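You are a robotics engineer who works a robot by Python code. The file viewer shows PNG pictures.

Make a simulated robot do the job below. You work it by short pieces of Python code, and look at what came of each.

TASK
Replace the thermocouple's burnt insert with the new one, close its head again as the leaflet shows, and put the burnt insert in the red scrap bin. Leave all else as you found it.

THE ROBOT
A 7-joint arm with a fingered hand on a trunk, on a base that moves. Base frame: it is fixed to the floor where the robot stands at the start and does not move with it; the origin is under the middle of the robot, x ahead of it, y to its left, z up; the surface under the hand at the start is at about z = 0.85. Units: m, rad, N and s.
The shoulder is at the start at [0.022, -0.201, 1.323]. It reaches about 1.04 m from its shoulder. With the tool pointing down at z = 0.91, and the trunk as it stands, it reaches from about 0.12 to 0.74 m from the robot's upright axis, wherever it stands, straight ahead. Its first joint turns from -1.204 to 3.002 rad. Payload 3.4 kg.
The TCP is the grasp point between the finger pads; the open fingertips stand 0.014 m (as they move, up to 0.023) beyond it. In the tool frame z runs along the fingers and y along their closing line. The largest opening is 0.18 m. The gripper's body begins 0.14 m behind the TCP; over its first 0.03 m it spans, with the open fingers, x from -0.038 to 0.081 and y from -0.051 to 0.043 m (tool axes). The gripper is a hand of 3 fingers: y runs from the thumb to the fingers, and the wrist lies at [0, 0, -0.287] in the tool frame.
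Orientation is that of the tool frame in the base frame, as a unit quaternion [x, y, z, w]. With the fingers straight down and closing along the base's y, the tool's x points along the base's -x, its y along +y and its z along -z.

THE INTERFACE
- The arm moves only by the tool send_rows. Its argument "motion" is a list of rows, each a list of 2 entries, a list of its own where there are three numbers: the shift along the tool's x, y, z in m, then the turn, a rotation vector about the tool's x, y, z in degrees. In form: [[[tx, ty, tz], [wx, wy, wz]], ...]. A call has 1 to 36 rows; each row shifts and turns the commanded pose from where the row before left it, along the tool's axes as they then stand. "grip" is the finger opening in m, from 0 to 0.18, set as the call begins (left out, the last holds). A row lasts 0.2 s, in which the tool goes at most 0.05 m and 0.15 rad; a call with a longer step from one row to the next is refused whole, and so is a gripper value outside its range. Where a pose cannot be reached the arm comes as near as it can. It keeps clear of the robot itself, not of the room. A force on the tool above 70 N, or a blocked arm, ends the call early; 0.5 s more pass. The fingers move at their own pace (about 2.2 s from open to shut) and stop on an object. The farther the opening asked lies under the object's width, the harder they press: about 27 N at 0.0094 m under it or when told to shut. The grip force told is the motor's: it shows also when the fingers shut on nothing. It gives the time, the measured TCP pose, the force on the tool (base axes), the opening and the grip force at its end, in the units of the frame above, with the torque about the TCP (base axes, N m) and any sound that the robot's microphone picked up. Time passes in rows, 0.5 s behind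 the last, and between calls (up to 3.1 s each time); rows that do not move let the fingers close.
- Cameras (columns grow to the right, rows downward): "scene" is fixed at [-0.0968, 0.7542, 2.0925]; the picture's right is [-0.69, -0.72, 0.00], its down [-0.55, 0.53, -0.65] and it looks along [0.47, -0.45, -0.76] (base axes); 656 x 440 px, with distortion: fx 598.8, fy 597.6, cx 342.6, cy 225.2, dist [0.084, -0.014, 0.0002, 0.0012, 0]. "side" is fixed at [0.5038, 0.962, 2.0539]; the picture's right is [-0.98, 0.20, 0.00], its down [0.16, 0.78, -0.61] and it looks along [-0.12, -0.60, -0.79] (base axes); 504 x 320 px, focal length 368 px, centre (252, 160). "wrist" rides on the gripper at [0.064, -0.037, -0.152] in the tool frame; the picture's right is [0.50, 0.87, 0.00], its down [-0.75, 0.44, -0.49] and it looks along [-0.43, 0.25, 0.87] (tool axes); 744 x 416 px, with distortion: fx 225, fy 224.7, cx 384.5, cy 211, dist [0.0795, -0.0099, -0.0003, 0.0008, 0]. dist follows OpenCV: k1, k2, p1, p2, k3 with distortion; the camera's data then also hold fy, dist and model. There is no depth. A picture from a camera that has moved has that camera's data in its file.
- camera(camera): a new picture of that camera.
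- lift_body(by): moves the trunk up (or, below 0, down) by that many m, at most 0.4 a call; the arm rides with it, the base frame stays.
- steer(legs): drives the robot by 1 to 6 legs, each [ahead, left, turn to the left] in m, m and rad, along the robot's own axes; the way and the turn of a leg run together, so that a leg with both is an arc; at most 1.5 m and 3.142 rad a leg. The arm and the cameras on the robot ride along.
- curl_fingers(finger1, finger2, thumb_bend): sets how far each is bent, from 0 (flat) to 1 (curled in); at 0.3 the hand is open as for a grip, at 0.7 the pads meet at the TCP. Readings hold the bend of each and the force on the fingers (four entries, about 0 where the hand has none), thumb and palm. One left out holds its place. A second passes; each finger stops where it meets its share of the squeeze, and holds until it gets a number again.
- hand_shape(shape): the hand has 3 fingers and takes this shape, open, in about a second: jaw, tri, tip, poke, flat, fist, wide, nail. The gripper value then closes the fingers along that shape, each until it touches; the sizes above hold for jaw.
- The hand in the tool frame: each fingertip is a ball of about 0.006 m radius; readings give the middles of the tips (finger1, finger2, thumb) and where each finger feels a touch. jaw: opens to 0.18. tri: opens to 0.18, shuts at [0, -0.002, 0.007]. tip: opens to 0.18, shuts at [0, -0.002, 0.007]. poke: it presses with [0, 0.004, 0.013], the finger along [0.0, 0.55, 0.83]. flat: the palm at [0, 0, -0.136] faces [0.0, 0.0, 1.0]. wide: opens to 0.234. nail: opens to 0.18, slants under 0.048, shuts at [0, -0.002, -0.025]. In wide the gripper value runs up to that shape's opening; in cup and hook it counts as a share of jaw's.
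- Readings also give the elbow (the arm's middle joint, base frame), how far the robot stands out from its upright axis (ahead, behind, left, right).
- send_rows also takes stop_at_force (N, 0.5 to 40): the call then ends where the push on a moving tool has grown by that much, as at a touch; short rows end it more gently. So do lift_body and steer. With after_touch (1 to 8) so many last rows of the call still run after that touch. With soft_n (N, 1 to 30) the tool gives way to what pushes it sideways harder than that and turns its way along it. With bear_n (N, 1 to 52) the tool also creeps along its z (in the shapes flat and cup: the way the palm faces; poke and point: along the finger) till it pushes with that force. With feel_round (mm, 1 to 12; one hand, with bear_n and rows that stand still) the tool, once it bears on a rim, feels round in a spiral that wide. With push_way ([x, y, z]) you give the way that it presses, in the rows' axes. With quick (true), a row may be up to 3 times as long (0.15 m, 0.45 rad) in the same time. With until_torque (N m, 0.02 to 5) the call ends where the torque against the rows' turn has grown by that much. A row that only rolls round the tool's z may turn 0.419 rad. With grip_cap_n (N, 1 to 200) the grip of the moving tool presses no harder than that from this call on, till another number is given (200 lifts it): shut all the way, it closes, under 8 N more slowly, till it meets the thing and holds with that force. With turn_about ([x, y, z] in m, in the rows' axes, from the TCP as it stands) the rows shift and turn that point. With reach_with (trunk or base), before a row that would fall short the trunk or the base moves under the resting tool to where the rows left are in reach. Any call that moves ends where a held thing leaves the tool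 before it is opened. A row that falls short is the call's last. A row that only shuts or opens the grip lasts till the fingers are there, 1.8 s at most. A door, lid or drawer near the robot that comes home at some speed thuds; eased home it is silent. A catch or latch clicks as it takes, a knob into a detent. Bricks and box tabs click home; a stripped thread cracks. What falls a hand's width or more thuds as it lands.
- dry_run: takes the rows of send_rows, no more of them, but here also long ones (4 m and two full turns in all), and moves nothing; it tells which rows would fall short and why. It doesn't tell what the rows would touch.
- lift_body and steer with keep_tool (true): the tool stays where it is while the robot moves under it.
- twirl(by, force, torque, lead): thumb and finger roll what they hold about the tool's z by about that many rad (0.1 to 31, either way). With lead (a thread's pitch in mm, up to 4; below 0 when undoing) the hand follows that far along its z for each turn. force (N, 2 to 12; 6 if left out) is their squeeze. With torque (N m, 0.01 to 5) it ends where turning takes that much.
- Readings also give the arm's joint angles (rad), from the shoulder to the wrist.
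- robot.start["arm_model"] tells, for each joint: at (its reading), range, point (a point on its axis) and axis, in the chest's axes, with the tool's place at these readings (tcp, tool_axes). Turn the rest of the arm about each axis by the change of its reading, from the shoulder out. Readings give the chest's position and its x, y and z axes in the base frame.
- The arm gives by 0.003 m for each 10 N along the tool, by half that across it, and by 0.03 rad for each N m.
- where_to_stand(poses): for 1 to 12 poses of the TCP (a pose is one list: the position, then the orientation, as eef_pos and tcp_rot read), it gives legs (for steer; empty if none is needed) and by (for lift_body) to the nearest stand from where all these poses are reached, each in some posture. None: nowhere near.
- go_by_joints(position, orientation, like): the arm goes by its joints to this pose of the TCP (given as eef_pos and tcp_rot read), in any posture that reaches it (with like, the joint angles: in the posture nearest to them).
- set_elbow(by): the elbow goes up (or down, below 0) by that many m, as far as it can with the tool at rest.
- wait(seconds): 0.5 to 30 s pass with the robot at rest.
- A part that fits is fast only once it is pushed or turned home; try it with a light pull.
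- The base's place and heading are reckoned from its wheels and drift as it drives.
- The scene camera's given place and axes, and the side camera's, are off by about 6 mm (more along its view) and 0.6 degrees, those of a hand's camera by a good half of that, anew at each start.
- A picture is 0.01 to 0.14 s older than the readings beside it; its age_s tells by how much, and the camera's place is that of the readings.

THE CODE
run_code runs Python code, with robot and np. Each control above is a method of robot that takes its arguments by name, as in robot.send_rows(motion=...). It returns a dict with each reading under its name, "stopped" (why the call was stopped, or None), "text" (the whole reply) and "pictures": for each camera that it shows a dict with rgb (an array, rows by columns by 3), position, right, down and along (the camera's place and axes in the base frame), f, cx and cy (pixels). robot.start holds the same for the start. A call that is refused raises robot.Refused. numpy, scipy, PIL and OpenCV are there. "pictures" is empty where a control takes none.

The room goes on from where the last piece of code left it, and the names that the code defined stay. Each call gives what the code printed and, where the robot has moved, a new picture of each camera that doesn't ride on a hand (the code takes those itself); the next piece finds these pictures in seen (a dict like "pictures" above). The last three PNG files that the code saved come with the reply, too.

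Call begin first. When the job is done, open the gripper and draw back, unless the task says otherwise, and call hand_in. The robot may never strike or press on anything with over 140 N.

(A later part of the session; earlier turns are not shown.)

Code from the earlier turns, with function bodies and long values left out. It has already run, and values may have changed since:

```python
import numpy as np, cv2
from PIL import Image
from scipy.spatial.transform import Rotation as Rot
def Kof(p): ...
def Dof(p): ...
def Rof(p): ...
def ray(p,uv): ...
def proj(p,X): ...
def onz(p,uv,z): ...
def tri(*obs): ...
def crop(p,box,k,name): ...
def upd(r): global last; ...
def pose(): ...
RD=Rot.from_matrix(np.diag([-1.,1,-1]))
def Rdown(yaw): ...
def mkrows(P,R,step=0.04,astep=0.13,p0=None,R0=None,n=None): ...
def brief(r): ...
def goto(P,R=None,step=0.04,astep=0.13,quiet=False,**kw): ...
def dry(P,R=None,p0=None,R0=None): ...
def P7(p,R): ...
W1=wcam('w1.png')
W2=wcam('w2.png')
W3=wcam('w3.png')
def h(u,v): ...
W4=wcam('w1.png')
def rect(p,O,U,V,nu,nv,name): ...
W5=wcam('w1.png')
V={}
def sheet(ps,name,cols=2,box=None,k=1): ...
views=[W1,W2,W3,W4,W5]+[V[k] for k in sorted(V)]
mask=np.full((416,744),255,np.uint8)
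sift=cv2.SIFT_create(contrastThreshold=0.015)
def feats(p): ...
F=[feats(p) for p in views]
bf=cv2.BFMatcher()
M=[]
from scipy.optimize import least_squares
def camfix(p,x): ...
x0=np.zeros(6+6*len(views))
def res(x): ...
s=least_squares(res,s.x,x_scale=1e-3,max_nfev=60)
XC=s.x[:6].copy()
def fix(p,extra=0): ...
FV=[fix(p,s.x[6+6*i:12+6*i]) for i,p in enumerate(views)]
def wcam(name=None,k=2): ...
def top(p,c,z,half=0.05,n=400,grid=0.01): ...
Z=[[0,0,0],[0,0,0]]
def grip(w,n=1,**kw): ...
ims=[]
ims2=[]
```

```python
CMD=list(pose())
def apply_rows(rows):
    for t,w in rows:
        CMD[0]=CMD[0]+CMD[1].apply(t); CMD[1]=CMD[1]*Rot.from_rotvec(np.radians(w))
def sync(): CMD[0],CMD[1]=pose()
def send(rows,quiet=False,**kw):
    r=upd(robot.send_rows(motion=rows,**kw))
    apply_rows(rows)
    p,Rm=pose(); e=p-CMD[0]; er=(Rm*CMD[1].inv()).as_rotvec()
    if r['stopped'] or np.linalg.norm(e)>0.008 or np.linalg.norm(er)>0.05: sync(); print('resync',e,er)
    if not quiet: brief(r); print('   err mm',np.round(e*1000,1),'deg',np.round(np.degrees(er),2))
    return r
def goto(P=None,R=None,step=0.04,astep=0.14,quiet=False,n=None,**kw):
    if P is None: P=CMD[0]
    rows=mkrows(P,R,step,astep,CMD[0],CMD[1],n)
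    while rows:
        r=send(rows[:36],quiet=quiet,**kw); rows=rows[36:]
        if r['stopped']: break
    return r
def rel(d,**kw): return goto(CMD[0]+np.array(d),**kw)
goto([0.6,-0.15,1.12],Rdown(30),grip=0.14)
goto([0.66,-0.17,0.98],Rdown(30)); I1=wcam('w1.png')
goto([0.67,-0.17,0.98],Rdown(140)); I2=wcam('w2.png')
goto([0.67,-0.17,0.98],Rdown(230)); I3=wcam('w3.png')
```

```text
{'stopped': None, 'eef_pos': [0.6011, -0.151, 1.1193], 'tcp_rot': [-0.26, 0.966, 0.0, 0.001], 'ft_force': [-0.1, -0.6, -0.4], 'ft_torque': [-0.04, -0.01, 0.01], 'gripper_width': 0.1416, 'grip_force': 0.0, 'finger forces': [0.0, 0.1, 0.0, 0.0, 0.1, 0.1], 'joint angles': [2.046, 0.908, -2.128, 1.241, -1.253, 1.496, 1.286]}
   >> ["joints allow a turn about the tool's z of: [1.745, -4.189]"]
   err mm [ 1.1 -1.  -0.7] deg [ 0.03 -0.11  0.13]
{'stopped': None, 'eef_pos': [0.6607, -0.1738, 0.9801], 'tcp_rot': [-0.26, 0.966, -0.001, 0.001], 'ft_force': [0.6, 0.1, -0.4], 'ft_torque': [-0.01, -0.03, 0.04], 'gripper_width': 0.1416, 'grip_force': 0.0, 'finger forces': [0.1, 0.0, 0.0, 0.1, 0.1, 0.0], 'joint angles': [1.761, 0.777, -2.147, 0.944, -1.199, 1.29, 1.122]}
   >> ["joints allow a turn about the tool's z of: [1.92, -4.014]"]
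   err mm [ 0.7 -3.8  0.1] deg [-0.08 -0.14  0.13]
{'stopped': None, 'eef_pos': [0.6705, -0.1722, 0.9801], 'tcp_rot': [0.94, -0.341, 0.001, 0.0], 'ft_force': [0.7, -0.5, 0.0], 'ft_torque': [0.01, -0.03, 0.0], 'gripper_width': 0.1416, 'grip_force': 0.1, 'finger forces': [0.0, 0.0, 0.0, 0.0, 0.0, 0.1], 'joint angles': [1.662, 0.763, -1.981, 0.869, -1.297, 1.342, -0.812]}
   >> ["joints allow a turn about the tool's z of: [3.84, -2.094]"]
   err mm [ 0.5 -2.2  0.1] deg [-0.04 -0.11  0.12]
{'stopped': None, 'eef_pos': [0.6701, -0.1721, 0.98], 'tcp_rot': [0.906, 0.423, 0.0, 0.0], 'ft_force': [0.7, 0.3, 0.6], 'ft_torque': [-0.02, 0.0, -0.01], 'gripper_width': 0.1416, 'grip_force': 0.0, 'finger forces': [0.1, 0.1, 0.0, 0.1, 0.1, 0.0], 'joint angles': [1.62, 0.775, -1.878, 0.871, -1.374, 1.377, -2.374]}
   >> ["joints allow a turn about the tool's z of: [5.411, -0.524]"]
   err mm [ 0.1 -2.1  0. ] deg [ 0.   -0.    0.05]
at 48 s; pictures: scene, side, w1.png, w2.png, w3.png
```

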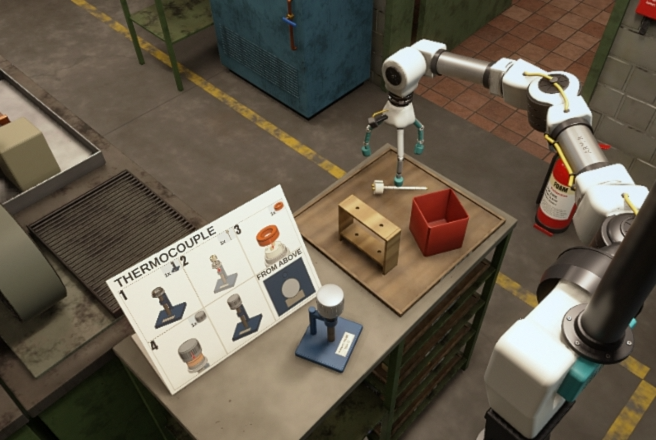

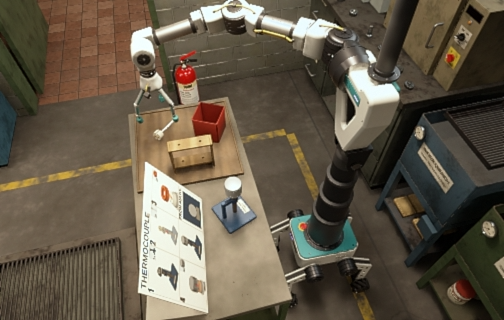

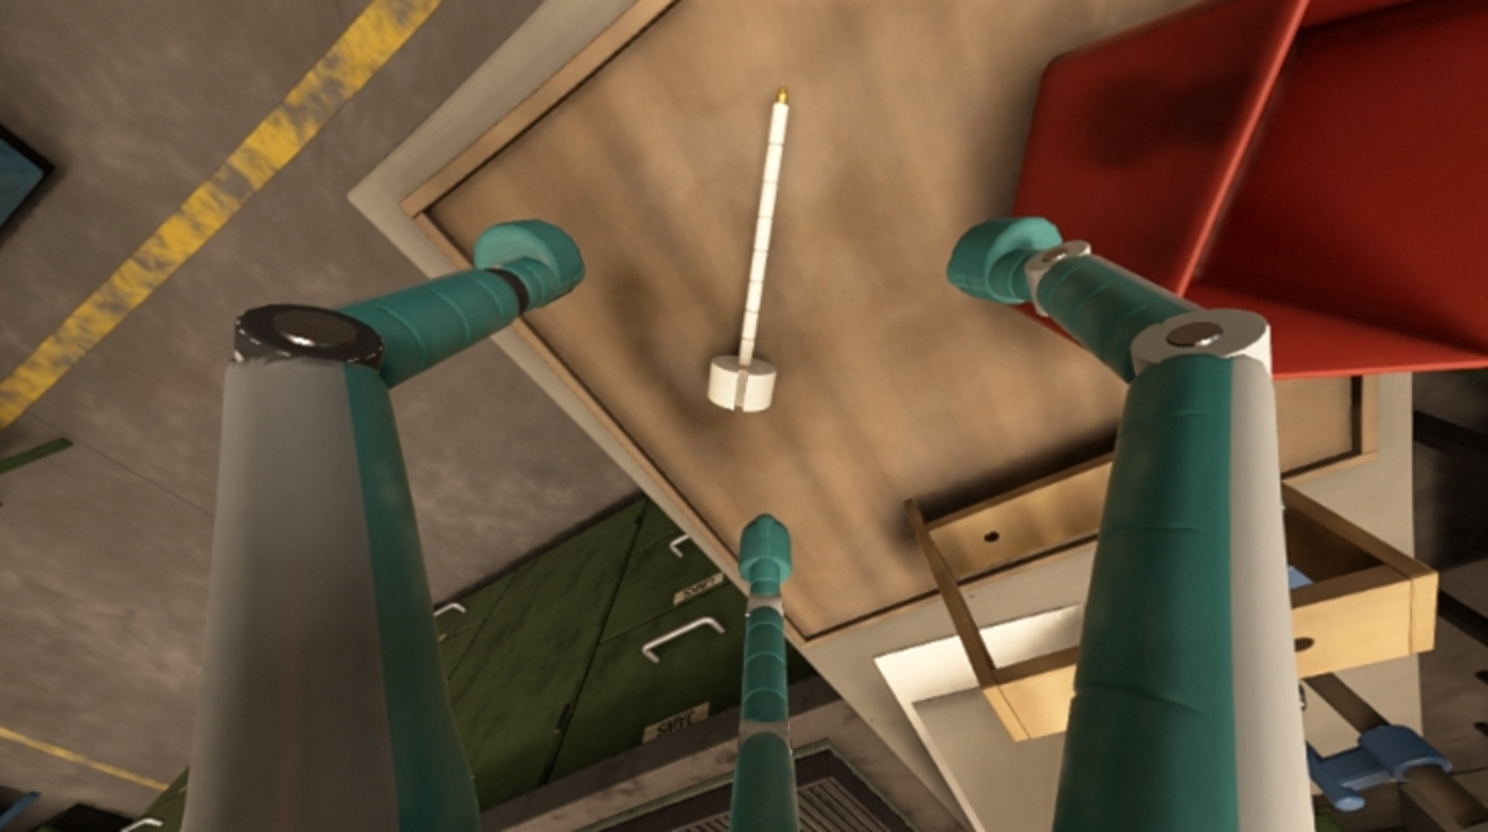

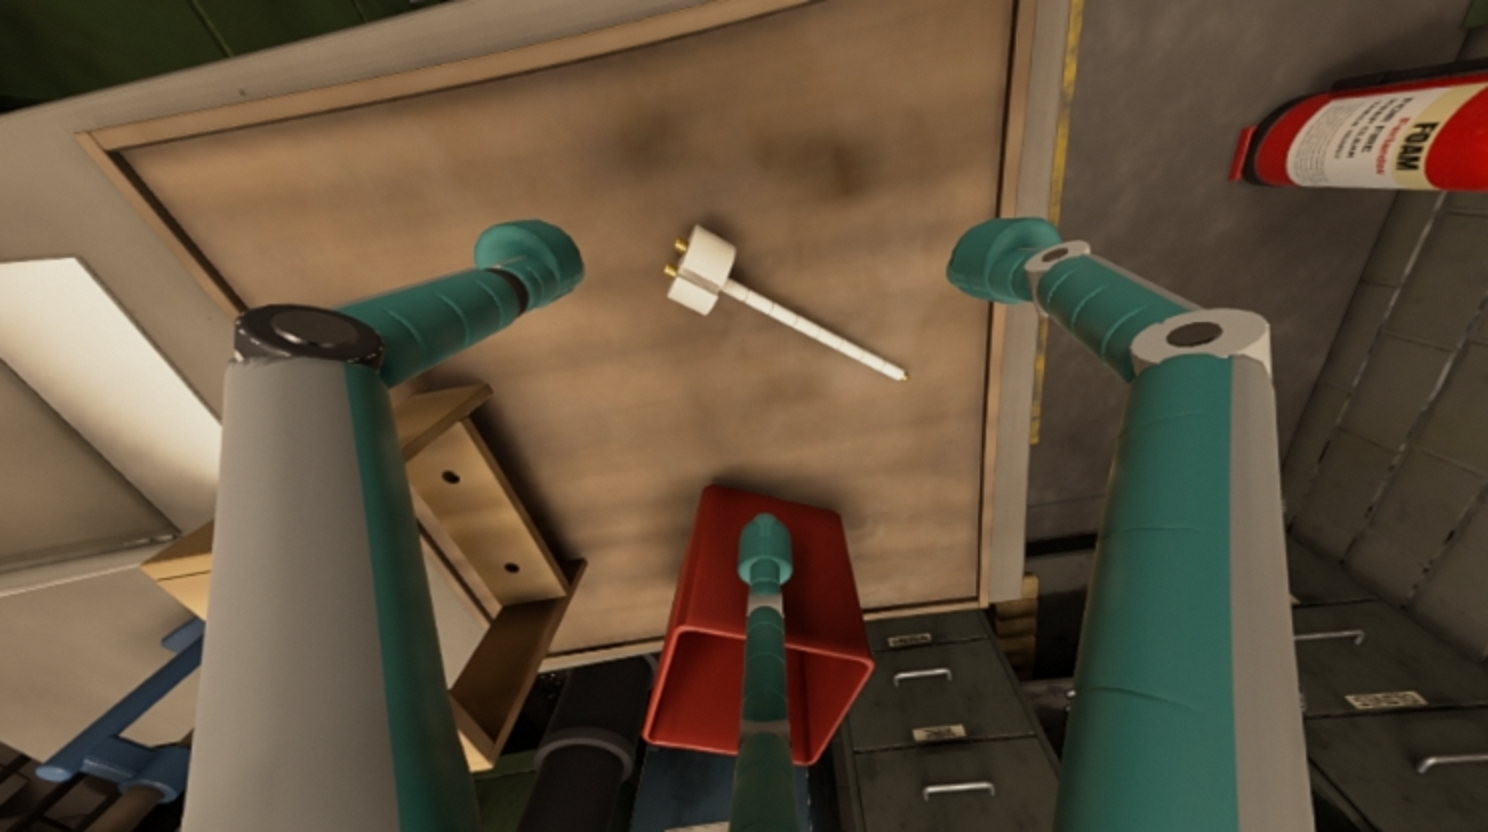

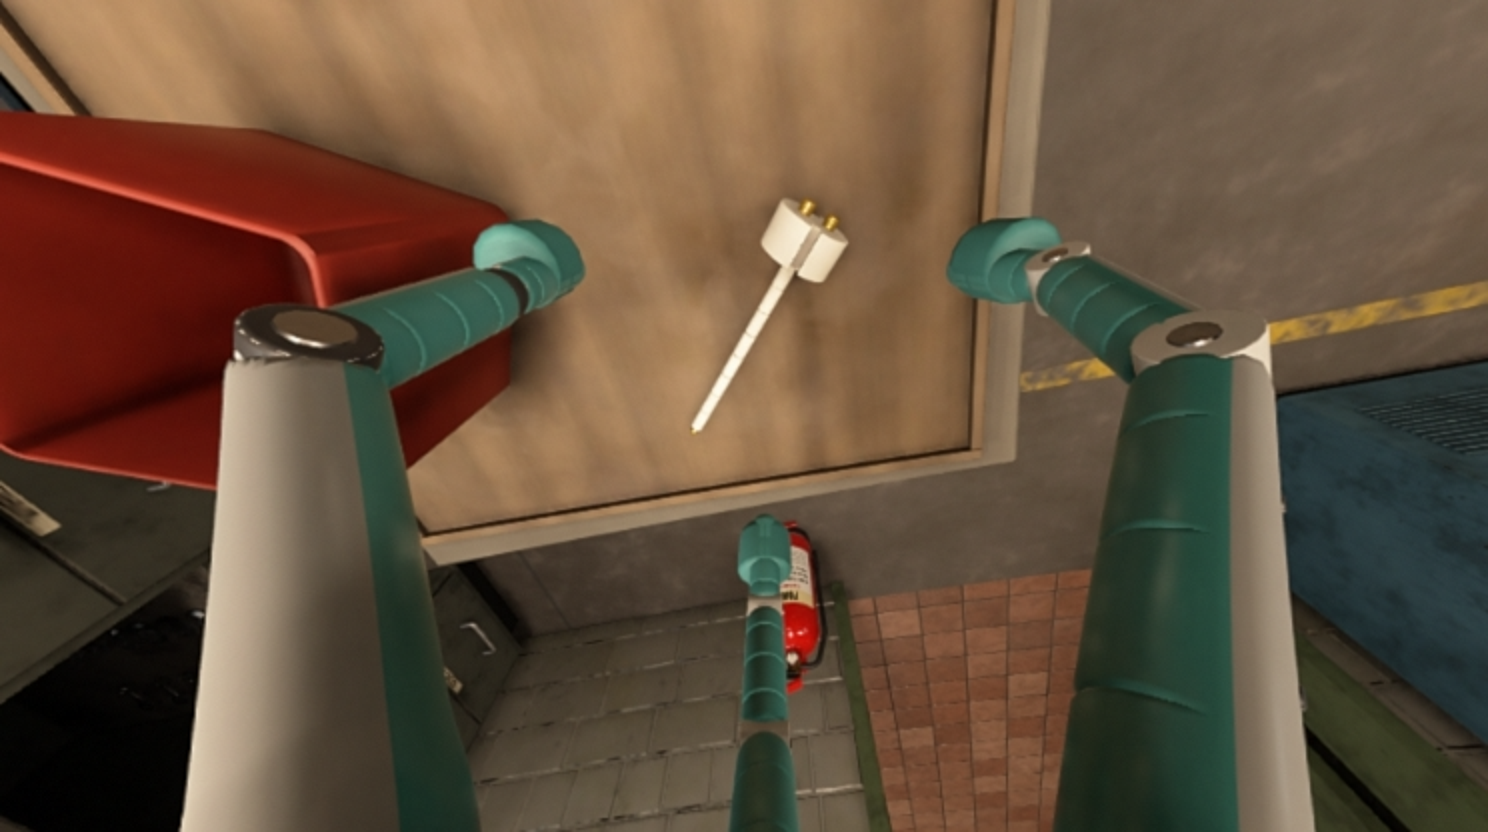

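```python
print('tip',tri((I1,h(783,86)),(I2,h(909,378)),(I3,h(694,434))))
print('term1',tri((I2,h(677,244)),(I3,h(833,217))))
print('term2',tri((I2,h(666,269)),(I3,h(810,202))))
print('groove top, term end',tri((I1,h(738,411)),(I2,h(676,273)),(I3,h(822,229))))
print('groove top, stem end',tri((I1,h(743,371)),(I2,h(717,292)),(I3,h(796,268))))
print('tray corner',tri((I1,h(426,214)),(I3,h(970,448))))
print('lower hole A',tri((I1,h(991.5,537)),(I2,h(451,477.5)),(FV[2],h(353,255.5))))
print('lower hole B',tri((I2,h(512,568)),(FV[2],h(319,144))))
print('bin corners',tri((FV[0],h(705,316)),(FV[1],h(393,107)),(I3,h(300,243))), tri((FV[0],h(808,241)),(FV[1],h(568,35))))
for uv in [(619,203),(728,106),(808,241),(705,316)]: print(onz(FV[0],h(*uv),0.965))
sheet([top(p,(0.675,-0.16),0.876,half=0.04,n=520) for p in (I1,I2,I3)],'v.png',cols=3)
```

```text
tip (array([ 0.6038, -0.2549,  0.861 ]), [0.0013, 0.0007, 0.0008])
term1 (array([ 0.7106, -0.1328,  0.8803]), [0.0001, 0.0001])
term2 (array([ 0.6999, -0.1241,  0.8818]), [0.0001, 0.0001])
groove top, term end (array([ 0.701 , -0.1337,  0.9022]), [0.0014, 0.0006, 0.0019])
groove top, stem end (array([ 0.6872, -0.1504,  0.8938]), [0.0011, 0.001, 0.0016])
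tray corner (array([ 0.7911, -0.2962,  0.8658]), [0.0005, 0.0005])
lower hole A (array([0.6022, 0.0358, 0.8987]), [0.0011, 0.0011, 0.0002])
lower hole B (array([0.5223, 0.0339, 0.8977]), [0.0004, 0.0004])
bin corners (array([ 0.5414, -0.1043,  0.9787]), [0.0011, 0.0015, 0.0009]) (array([ 0.4507, -0.0485,  0.8973]), [0.002, 0.002])
[ 0.5001 -0.2015  0.965 ]
[ 0.4027 -0.1559  0.965 ]
[ 0.4476 -0.0586  0.965 ]
[ 0.5463 -0.1049  0.965 ]
at 48 s; pictures: v.png
```

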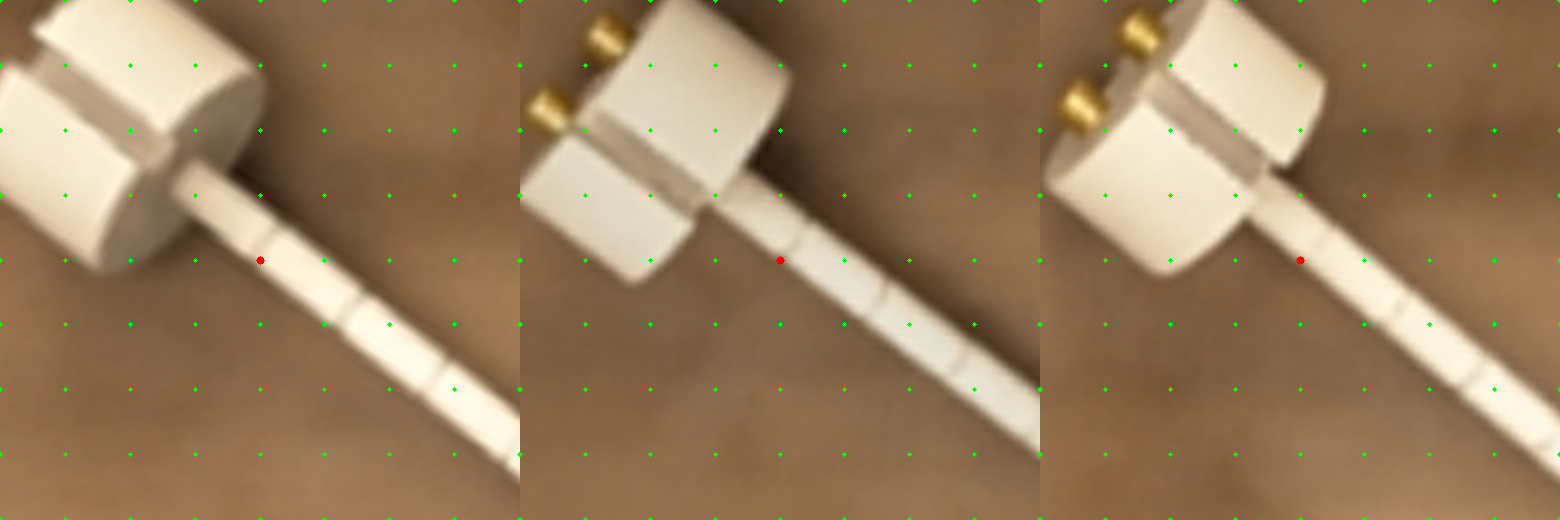

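```python
C=np.array([0.4367,0.2812])
goto([0.65,-0.15,1.13],Rdown(150),quiet=True)
goto([0.47,0.25,1.13],Rdown(0),quiet=True,grip=0.085)
goto([C[0],C[1],1.07],Rdown(0),step=0.02)
p1=wcam()
goto([C[0],C[1],1.030],Rdown(0),step=0.01,stop_at_force=5)
p2=wcam()
sheet([p1,p2],'v.png',box=(260,90,510,290),k=3)
```

```text
{'stopped': None, 'eef_pos': [0.4363, 0.2803, 1.0684], 'tcp_rot': [-0.002, 1.0, 0.0, 0.0], 'ft_force': [0.3, -0.2, -0.1], 'ft_torque': [0.01, -0.02, 0.03], 'gripper_width': 0.0856, 'grip_force': 0.0, 'finger forces': [0.0, 0.1, 0.1, 0.0, 0.1, 0.0], 'joint angles': [1.976, 0.281, -1.965, 1.716, -1.222, 1.26, 2.869]}
   >> ["joints allow a turn about the tool's z of: [0.175, -5.934]"]
   err mm [-0.4 -0.9 -1.6] deg [-0.    0.    0.23]
{'stopped': None, 'eef_pos': [0.4366, 0.2794, 1.0286], 'tcp_rot': [-0.002, 1.0, 0.0, 0.0], 'ft_force': [-0.2, 0.4, 0.2], 'ft_torque': [0.02, 0.02, -0.01], 'gripper_width': 0.0856, 'grip_force': 0.1, 'finger forces': [0.1, 0.0, 0.1, 0.0, 0.0, 0.0], 'joint angles': [1.92, 0.265, -2.002, 1.716, -1.278, 1.206, 2.892]}
   >> ["joints allow a turn about the tool's z of: [0.524, -5.934]"]
   err mm [-0.1 -1.8 -1.4] deg [ 0.   -0.    0.23]
at 60 s; pictures: scene, side, v.png
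```

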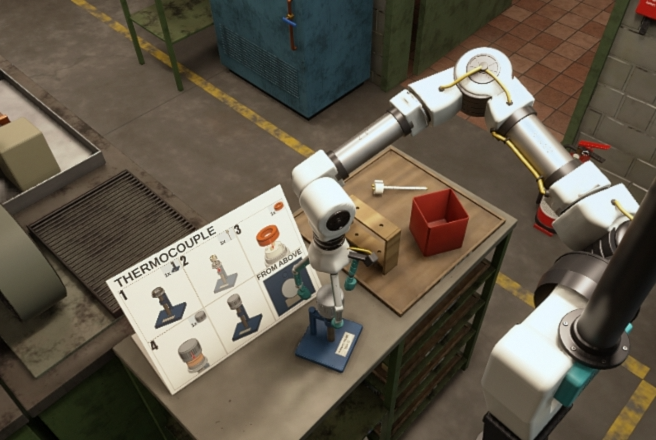

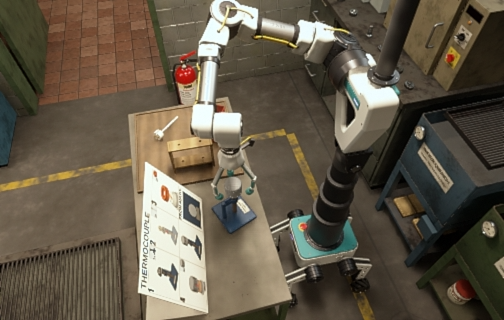

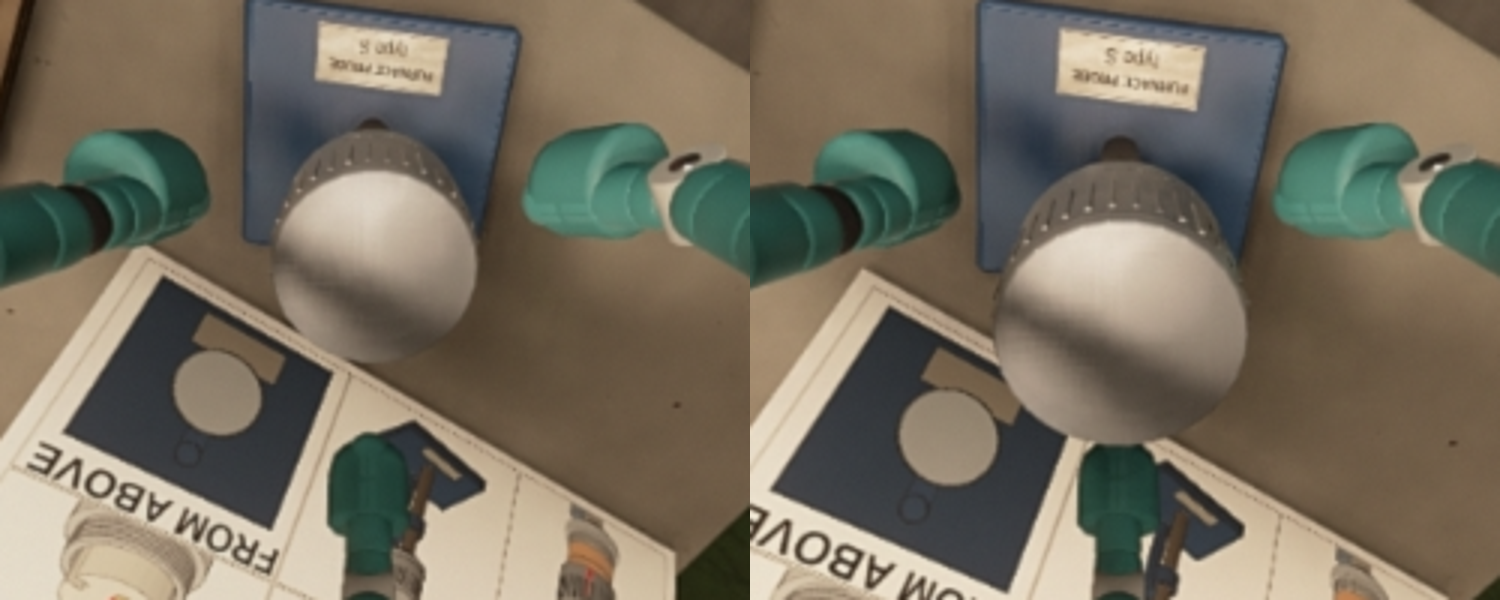

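```python
CMD[0]=CMD[0]+np.array([0,-0.0016,-0.001]); CMD[1]=Rot.from_euler('z',0.15,degrees=True)*CMD[1]
goto([C[0],C[1],1.029],Rdown(0))
r=send([Z]*3,grip=0.064)
r=send([Z]*4,grip=0.0,grip_cap_n=8); print(r['fingertips'])
r=upd(robot.wait(seconds=1)); brief(r)
p2=wcam()
sheet([p2],'v.png',cols=1,box=(260,90,510,290),k=4)
Sref=robot.camera(camera='scene')['pictures']['scene']
```

```text
{'stopped': None, 'eef_pos': [0.4379, 0.2825, 1.0297], 'tcp_rot': [-0.002, 1.0, 0.0, 0.0], 'ft_force': [-1.0, -0.4, -0.6], 'ft_torque': [0.01, -0.01, 0.01], 'gripper_width': 0.0856, 'grip_force': 0.0, 'finger forces': [0.1, 0.1, 0.1, 0.0, 0.0, 0.0], 'joint angles': [1.92, 0.262, -2.002, 1.712, -1.278, 1.206, 2.892]}
   >> ["joints allow a turn about the tool's z of: [0.524, -5.934]"]
   err mm [1.2 1.3 0.7] deg [-0.    0.    0.23]
{'stopped': None, 'eef_pos': [0.4375, 0.2822, 1.0299], 'tcp_rot': [-0.002, 1.0, 0.0, 0.0], 'ft_force': [0.0, -0.2, 0.5], 'ft_torque': [-0.01, -0.02, -0.01], 'gripper_width': 0.065, 'grip_force': 0.1, 'finger forces': [0.0, 0.0, 0.1, 0.0, 0.0, 0.1], 'joint angles': [1.927, 0.258, -2.016, 1.714, -1.269, 1.194, 2.889]}
   >> ['mean force: [0.06, 0.08, 0.04]', "joints allow a turn about the tool's z of: [0.524, -5.934]"]
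   err mm [0.8 1.  0.9] deg [-0.    0.    0.23]
{'stopped': None, 'eef_pos': [0.4372, 0.2816, 1.0291], 'tcp_rot': [-0.002, 1.0, 0.0, 0.0], 'ft_force': [-0.1, -1.1, 0.0], 'ft_torque': [0.03, 0.03, -0.04], 'gripper_width': 0.0547, 'grip_force': 7.9, 'finger forces': [6.9, 7.0, 0.0, 0.0, 7.3, 0.0], 'joint angles': [1.927, 0.258, -2.016, 1.714, -1.269, 1.192, 2.889]}
   >> ['mean force: [-0.44, -0.37, 0.06]', 'touch: [[0.0257, 0.014, 0.0074], [-0.0255, 0.0152, 0.0066], [-0.0002, -0.0295, 0.0063]]', "joints allow a turn about the tool's z of: [0.524, -5.934]"]
   err mm [0.5 0.4 0.1] deg [-0.    0.    0.23]
[[0.0279, 0.0155, 0.0064], [-0.0289, 0.0171, 0.0073], [0.0001, -0.0322, 0.0057]]
{'stopped': None, 'eef_pos': [0.4372, 0.2816, 1.0291], 'tcp_rot': [-0.002, 1.0, 0.0, 0.0], 'ft_force': [-0.4, -0.9, 1.2], 'ft_torque': [0.04, 0.01, 0.02], 'gripper_width': 0.0547, 'grip_force': 7.9, 'finger forces': [6.8, 6.8, 0.1, 0.1, 7.4, 0.0], 'joint angles': [1.927, 0.258, -2.016, 1.714, -1.269, 1.194, 2.889]}
   >> ['mean force: [-0.24, -0.53, -0.18]', 'touch: [[0.0247, 0.0138, 0.0071], [-0.025, 0.0143, 0.007], [-0.001, -0.03, 0.0066]]']
at 65 s; pictures: scene, side, v.png
```

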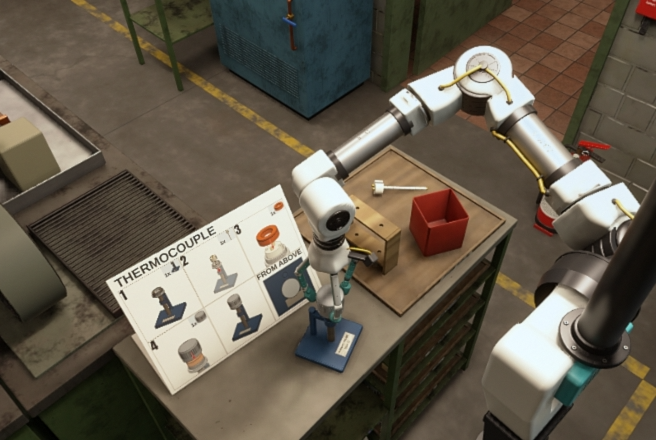

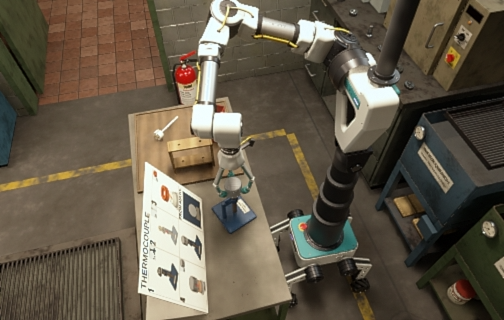

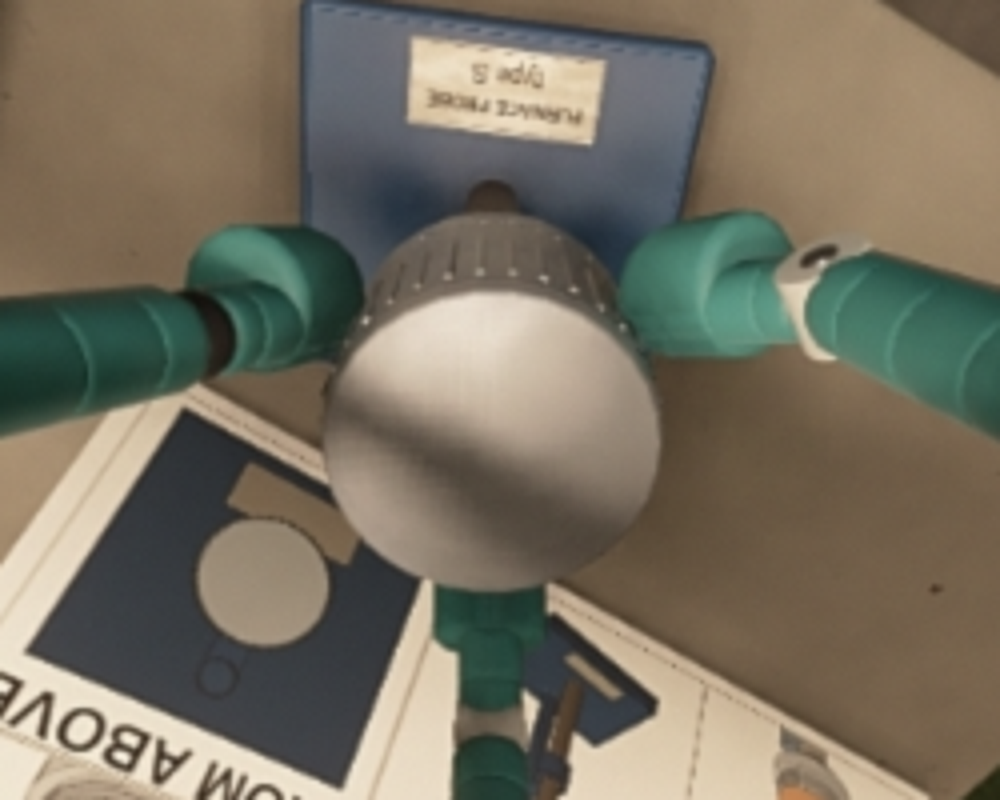

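```python
r=send([Z]*3,grip=0.0,grip_cap_n=22)
for i in range(2):
    r=send([[[0,0,0],[0,0,-2]]]*4,until_torque=1.0)
    if r['stopped']: break
p3=wcam(); S1=robot.camera(camera='scene')['pictures']['scene']
sheet([p2,p3],'v.png',box=(260,90,510,290),k=3); sheet([Sref,S1],'s.png',box=(280,270,380,380),k=6)
```

```text
{'stopped': None, 'eef_pos': [0.4372, 0.2815, 1.0289], 'tcp_rot': [-0.002, 1.0, 0.001, 0.0], 'ft_force': [-0.2, -1.0, 0.6], 'ft_torque': [0.08, -0.01, 0.0], 'gripper_width': 0.054, 'grip_force': 22.0, 'finger forces': [19.2, 19.7, 0.0, 0.1, 20.9, 0.0], 'joint angles': [1.927, 0.258, -2.016, 1.716, -1.271, 1.192, 2.89]}
   >> ['mean force: [-0.63, -0.61, -0.03]', 'touch: [[0.0245, 0.0136, 0.0063], [-0.0266, 0.0145, 0.0068], [0.0004, -0.0275, 0.0062]]', "joints allow a turn about the tool's z of: [0.524, -5.934]"]
   err mm [ 0.5  0.3 -0.1] deg [ 0.11 -0.    0.23]
{'stopped': None, 'eef_pos': [0.437, 0.2813, 1.029], 'tcp_rot': [-0.066, 0.998, 0.001, 0.0], 'ft_force': [-1.4, -0.9, -0.2], 'ft_torque': [0.06, -0.01, -0.28], 'gripper_width': 0.054, 'grip_force': 22.2, 'finger forces': [20.3, 21.2, 0.0, 0.1, 20.7, 0.1], 'joint angles': [1.916, 0.265, -2.004, 1.714, -1.279, 1.204, 2.763]}
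   >> ['touch: [[0.0246, 0.0166, 0.0074], [-0.027, 0.0134, 0.007], [-0.0002, -0.0272, 0.0064]]', "joints allow a turn about the tool's z of: [0.524, -5.76]"]
   err mm [0.3 0.1 0. ] deg [ 0.11  0.01 -0.43]
{'stopped': None, 'eef_pos': [0.4377, 0.2817, 1.0289], 'tcp_rot': [-0.138, 0.99, -0.001, 0.003], 'ft_force': [3.0, -0.4, -1.9], 'ft_torque': [0.07, 0.02, -0.12], 'gripper_width': 0.054, 'grip_force': 22.2, 'finger forces': [22.1, 18.8, 0.0, 0.0, 21.3, 0.0], 'joint angles': [1.909, 0.265, -1.99, 1.716, -1.293, 1.215, 2.628]}
   >> ['touch: [[0.0262, 0.013, 0.008], [-0.0248, 0.016, 0.0078], [0.0001, -0.0296, 0.0058]]', "joints allow a turn about the tool's z of: [0.698, -5.585]"]
   err mm [ 1.   0.5 -0.1] deg [-0.07 -0.36 -0.13]
at 69 s; pictures: scene, side, v.png, s.png
```

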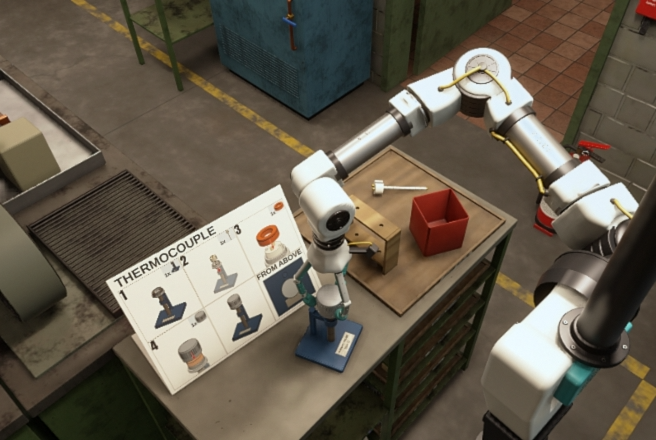

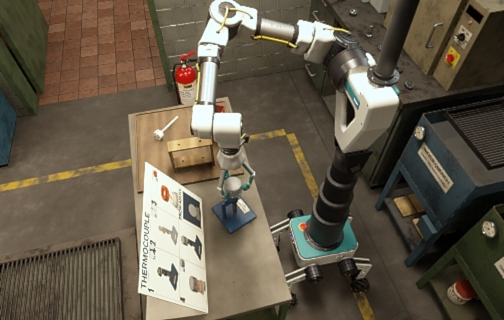

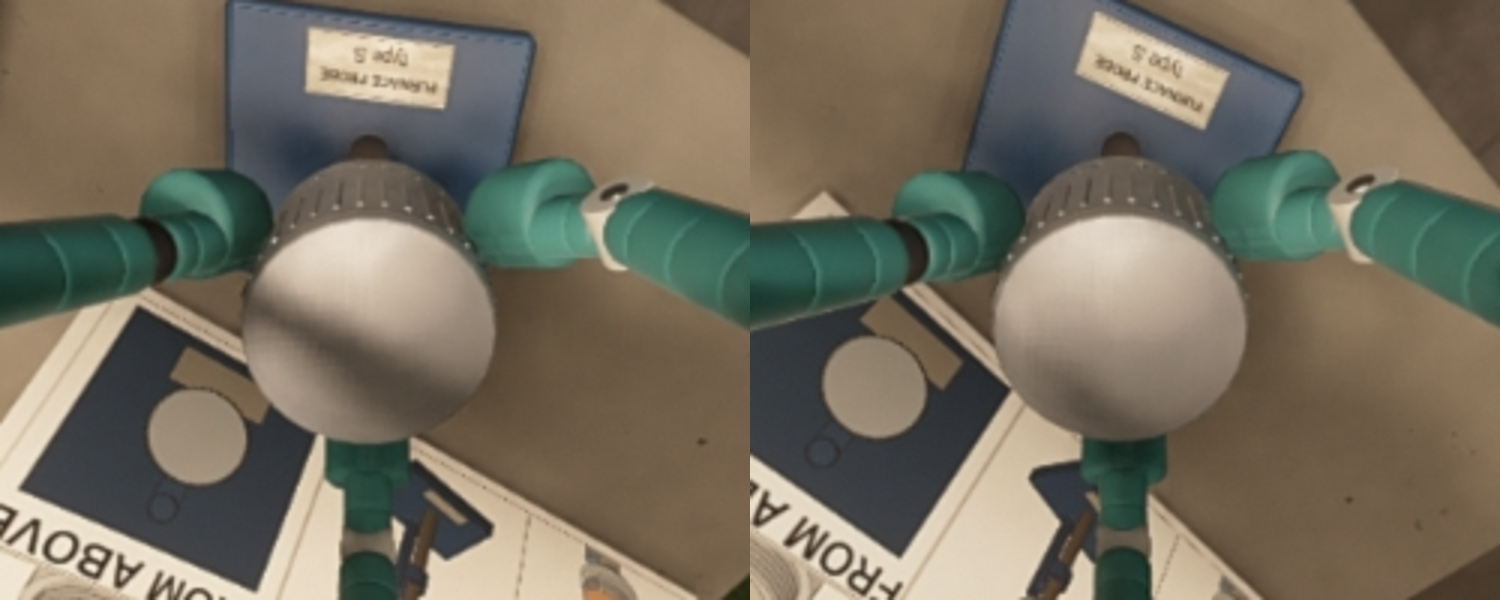

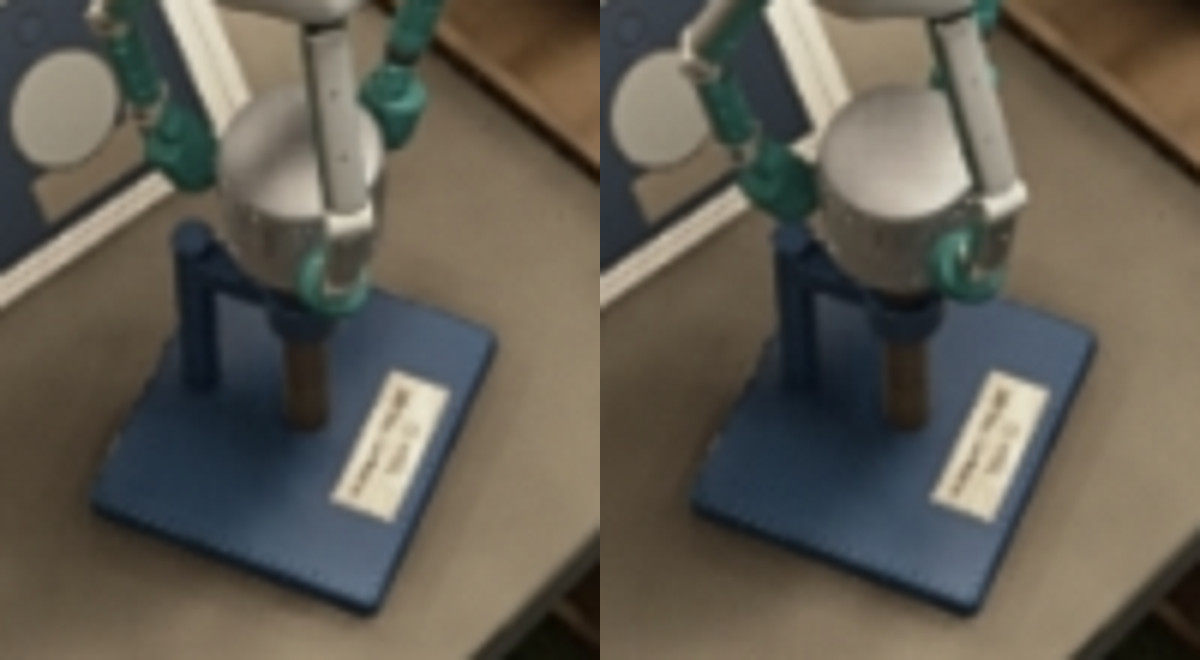

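```python
def yaw(R=None):
    R=R or CMD[1]; v=(R*RD.inv()).apply([1,0,0]); return np.degrees(np.arctan2(v[1],v[0]))
def mf(r):
    return np.array(r['mean force']) if 'mean force' in r else np.array(r['ft_force'])
turned=16
for i in range(4):
    r=send([[[0,0,0],[0,0,-7.5]]]*4+[Z]*3,quiet=True,grip_cap_n=15)
    turned+=30
    print(turned,r['stopped'],r['eef_pos'],mf(r),r['ft_torque'],r['gripper_width'],r.get('sound'),r['joint angles'][6])
print(r['text'])
```

```text
46 None [0.4375, 0.2821, 1.0292] [ 0.76 -0.07 -0.21] [-0.01, -0.02, -0.03] 0.054 None 2.108
76 None [0.4368, 0.2809, 1.0292] [ 1.12 -0.48 -0.1 ] [-0.04, -0.04, -0.03] 0.054 None 1.593
106 None [0.4368, 0.2812, 1.0293] [ 0.26 -1.1  -0.05] [-0.01, -0.03, -0.05] 0.0539 None 1.077
136 None [0.4367, 0.2811, 1.0295] [ 1.09 -0.92  0.22] [0.0, 0.02, -0.02] 0.0539 None 0.56
clock: 75.2
eef_pos: [0.4367, 0.2811, 1.0295]
tcp_rot: [0.927, -0.376, 0.0, -0.001]
ft_force: [0.8, -0.1, -0.5]
mean force: [1.09, -0.92, 0.22]
ft_torque: [0.0, 0.02, -0.02]
gripper_width: 0.0539
grip_force: 16.0
shape: jaw
bend: [0.58, 0.59, 0.58]
finger forces: [14.2, 13.6, 0.1, 0.1, 13.5, 0.1]
fingertips: [[0.0285, 0.0149, 0.0069], [-0.0276, 0.0141, 0.0065], [0.0001, -0.0319, 0.0069]]
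touch: [[0.0246, 0.0139, 0.0064], [-0.0253, 0.0139, 0.0066], [-0.0007, -0.0295, 0.0071]]
joint angles: [1.782, 0.304, -1.838, 1.709, -1.405, 1.344, 0.56]
elbow: [0.3935, -0.0615, 1.3941]
joints allow a turn about the tool's z of: [2.793, -3.491]
trunk travel left (down, up): [-0.429, 0.113]
robot x, y, heading: [0.0014, 0.2267, -0.001]
stands out: [0.546, 0.273, 0.258, 0.36]
chest position: [0.007, 0.22, 1.3249]
chest axes: [[0.9999, 0.0001, -0.011], [-0.0001, 1.0, 0.0026], [0.011, -0.0026, 0.9999]]
at 75 s; pictures: scene, side
```

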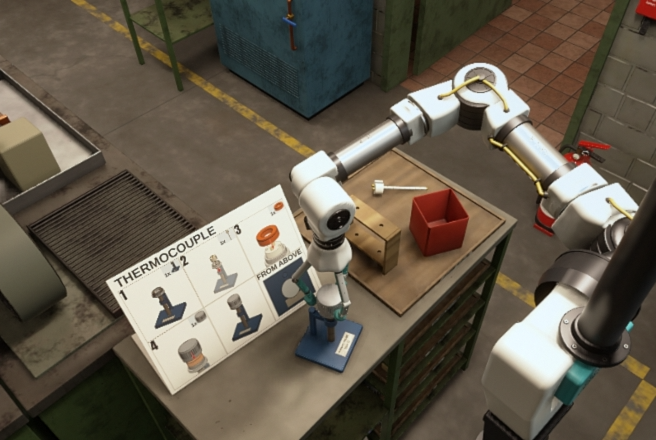

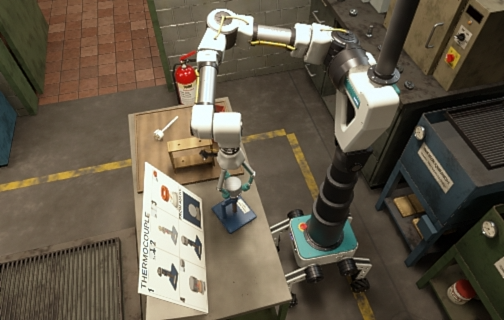

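```python
for i in range(6):
    r=send([[[0,0,0],[0,0,-7.5]]]*4+[Z]*3,quiet=True)
    turned+=30
    print(turned,r['stopped'],r['eef_pos'],mf(r),r['ft_torque'],r['gripper_width'],r.get('sound'),r['joint angles'][6])
    if mf(r)[2]>1.5: send([[[0,0,-0.0003*mf(r)[2]],[0,0,0]]],quiet=True)
for i in range(4):
    r=send([[[0,0,-0.0006],[0,0,0]]]+[Z]*3,quiet=True)
    print('pull',CMD[0],r['eef_pos'],mf(r),r['ft_torque'])
    if mf(r)[2]<-3: break
p3=wcam();sheet([p2,p3],'v.png',box=(260,90,510,290),k=3)
```

```text
166 None [0.4365, 0.2809, 1.0297] [ 2.03 -0.27  0.13] [0.03, -0.04, -0.02] 0.0541 None 0.042
196 None [0.4367, 0.2811, 1.0296] [ 1.55 -1.07  0.11] [-0.02, -0.02, -0.01] 0.0539 None -0.48
226 None [0.4369, 0.2819, 1.0298] [ 0.56 -0.58 -0.11] [0.01, 0.04, 0.01] 0.0533 None -1.005
256 None [0.437, 0.2817, 1.0297] [-0.96  1.75  2.95] [0.04, 0.03, -0.06] 0.0533 None -1.532
286 None [0.4372, 0.2816, 1.0299] [-1.62  1.55  2.4 ] [-0.03, 0.01, 0.02] 0.0535 None -2.056
316 None [0.4367, 0.2815, 1.0303] [-1.99  2.44 -2.74] [-0.03, 0.02, -0.05] 0.0535 None -2.576
pull [0.4367 0.2812 1.0312] [0.4367, 0.2813, 1.0303] [-1.79  1.68 -3.14] [0.02, 0.02, -0.07]
at 87 s; pictures: scene, side, v.png
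```

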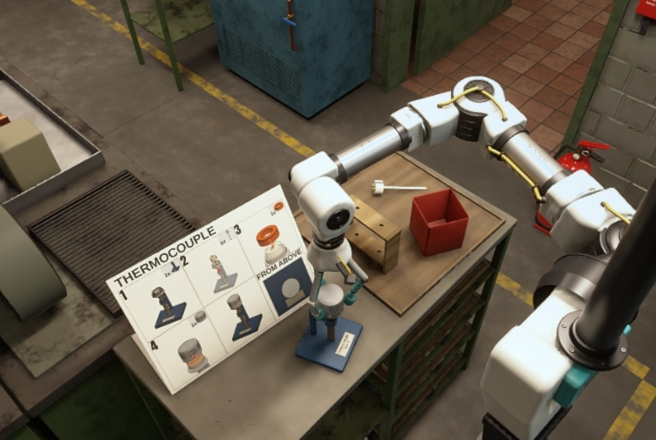

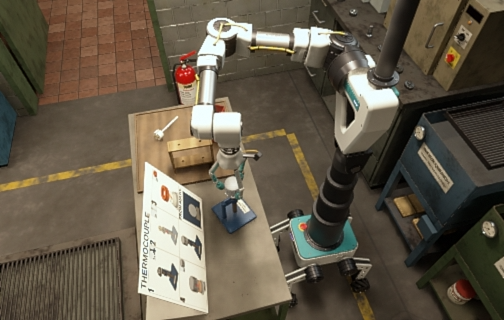

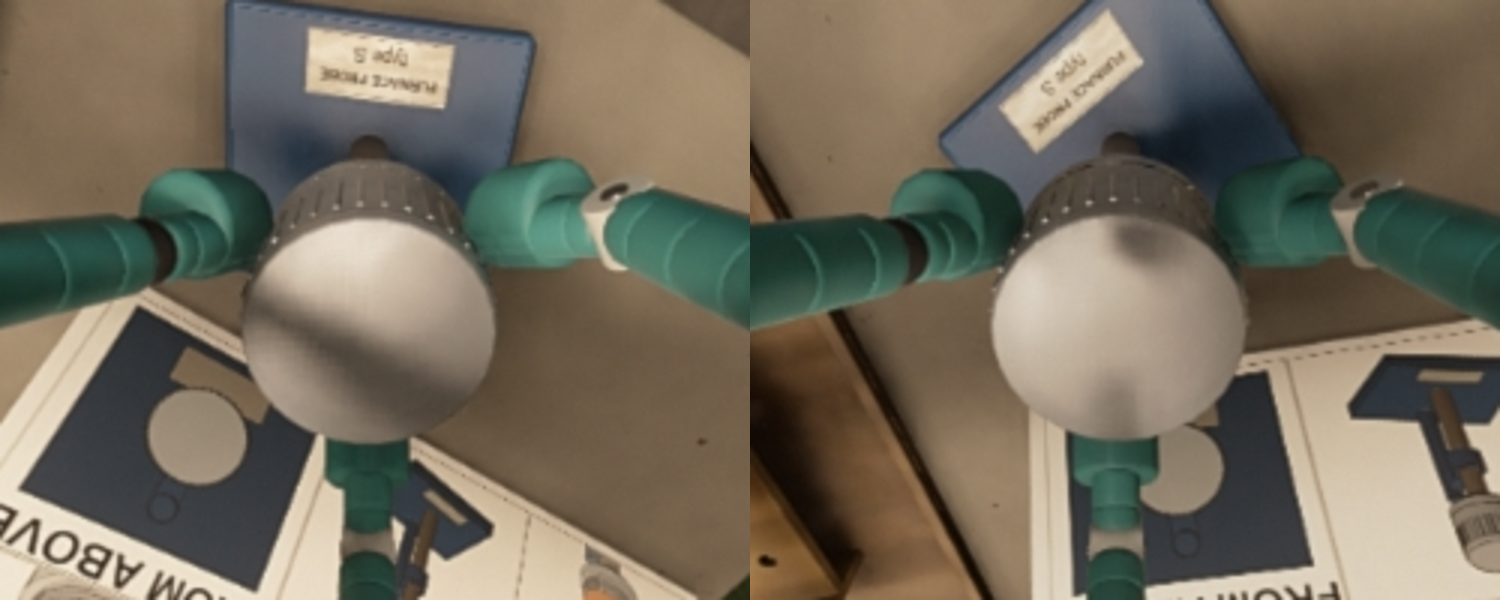

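```python
for i in range(3):
    r=send([[[0,0,-0.0006],[0,0,0]]]+[Z]*3,quiet=True)
    print('pull',CMD[0],r['eef_pos'],mf(r),r['ft_torque'])
    if mf(r)[2]<-5.5: break
```

```text
pull [0.4367 0.2812 1.0318] [0.4366, 0.2816, 1.0305] [-0.98  0.7  -5.14] [-0.01, 0.03, -0.06]
pull [0.4367 0.2812 1.0324] [0.4367, 0.2815, 1.0305] [-1.64  0.89 -6.25] [0.0, 0.01, -0.03]
at 89 s; pictures: scene, side
```

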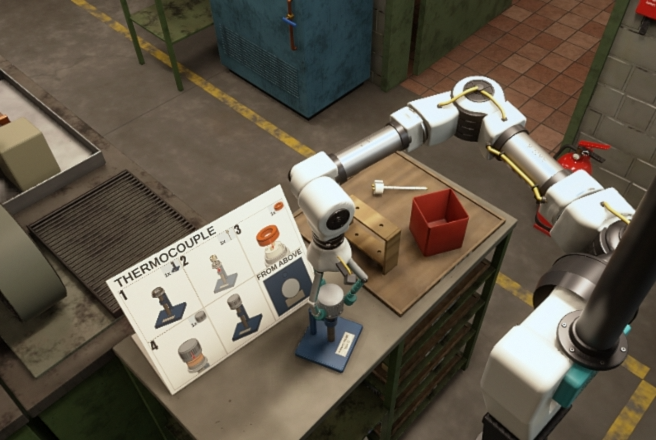

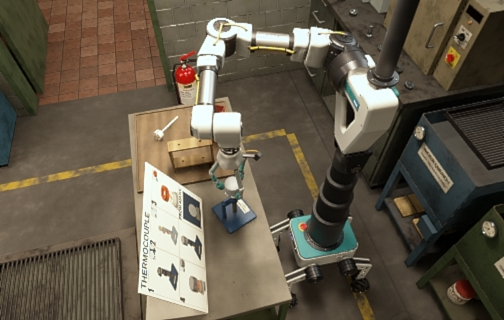

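```python
def roll(deg,step=20,dz=0,tail=0,**kw):
    # deg: + = anticlockwise from above (tool pointing down)
    n=int(np.ceil(abs(deg)/step)); return send([[[0,0,-dz/n],[0,0,-deg/n]]]*n+[Z]*tail,**kw)
goto([C[0],C[1],1.0305],quiet=True)
send([Z]*3,grip=0.08,quiet=True)
roll(-316)
goto([C[0],C[1],1.0305],Rdown(0),quiet=True)
send([Z]*2,grip=0.063,quiet=True)
send([Z]*4,grip=0.0,grip_cap_n=15)
def unscrew(nsteps):
    global turned
    for i in range(nsteps):
        r=roll(30,7.5,dz=0.000125,tail=3,quiet=True); turned+=30
        f=mf(r); print(turned,r['stopped'],round(CMD[0][2],4),r['eef_pos'],f,r['ft_torque'],r.get('sound'))
        dz=np.clip(0.0003*(f[2]+3.0),-0.001,0.001)
        if abs(dz)>0.0002: send([[[0,0,-dz],[0,0,0]]],quiet=True)
        if CMD[0][2]>z0+0.0045: print('free?');break
z0=CMD[0][2]
unscrew(10)
```

```text
{'stopped': None, 'eef_pos': [0.4364, 0.2808, 1.0321], 'tcp_rot': [0.0, 1.0, 0.0, 0.0], 'ft_force': [0.9, 0.6, 0.8], 'ft_torque': [-0.02, 0.01, 0.05], 'gripper_width': 0.0791, 'grip_force': 0.0, 'finger forces': [0.1, 0.0, 0.1, 0.0, 0.1, 0.0], 'joint angles': [1.965, 0.253, -2.035, 1.717, -1.232, 1.182, 2.88]}
   >> ["joints allow a turn about the tool's z of: [0.524, -5.934]"]
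   err mm [-0.3 -0.4  1.6] deg [-0.  0.  0.]
{'stopped': None, 'eef_pos': [0.4368, 0.2812, 1.0319], 'tcp_rot': [-0.001, 1.0, 0.0, 0.0], 'ft_force': [-0.7, -1.2, 1.2], 'ft_torque': [0.08, 0.03, -0.01], 'gripper_width': 0.0531, 'grip_force': 15.3, 'finger forces': [13.7, 13.6, 0.0, 0.0, 14.8, 0.0], 'joint angles': [1.963, 0.255, -2.035, 1.717, -1.234, 1.182, 2.876]}
   >> ['mean force: [-0.17, -0.52, 0.04]', 'touch: [[0.025, 0.0147, 0.0069], [-0.026, 0.0149, 0.0074], [-0.0002, -0.0285, 0.007]]', "joints allow a turn about the tool's z of: [0.524, -5.934]"]
   err mm [0.1 0.  1.4] deg [-0.    0.    0.11]
346 None 1.0306 [0.4372, 0.2814, 1.032] [ 0.31 -1.8   0.4 ] [0.02, 0.01, 0.01] None
376 None 1.0317 [0.4368, 0.2811, 1.0306] [ 1.57 -1.72  0.06] [0.0, 0.01, -0.05] None
406 None 1.0328 [0.4381, 0.2802, 1.0315] [ 3.04  0.51 -2.4 ] [0.02, 0.03, -0.04] None
436 None 1.0329 [0.4382, 0.2807, 1.0317] [ 2.7   0.22 -3.11] [-0.02, 0.04, -0.01] None
466 None 1.033 [0.4372, 0.2828, 1.0321] [ 2.62  1.1  -2.66] [0.0, 0.02, -0.04] None
496 None 1.0332 [0.4368, 0.2829, 1.0322] [ 0.36  2.59 -2.52] [-0.01, 0.03, -0.03] None
526 None 1.0333 [0.436, 0.2823, 1.0331] [ 0.82  3.15 -2.44] [0.0, 0.02, -0.03] None
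556 None 1.0334 [0.4357, 0.2819, 1.0333] [-1.59  2.94 -2.87] [-0.02, -0.01, -0.02] None
586 None 1.0335 [0.4375, 0.2815, 1.0334] [-1.62  1.22 -1.89] [0.02, -0.02, -0.04] None
616 None 1.034 [0.4378, 0.281, 1.0335] [-2.07  1.11 -1.79] [0.0, 0.01, -0.03] None
at 116 s; pictures: scene, side
```

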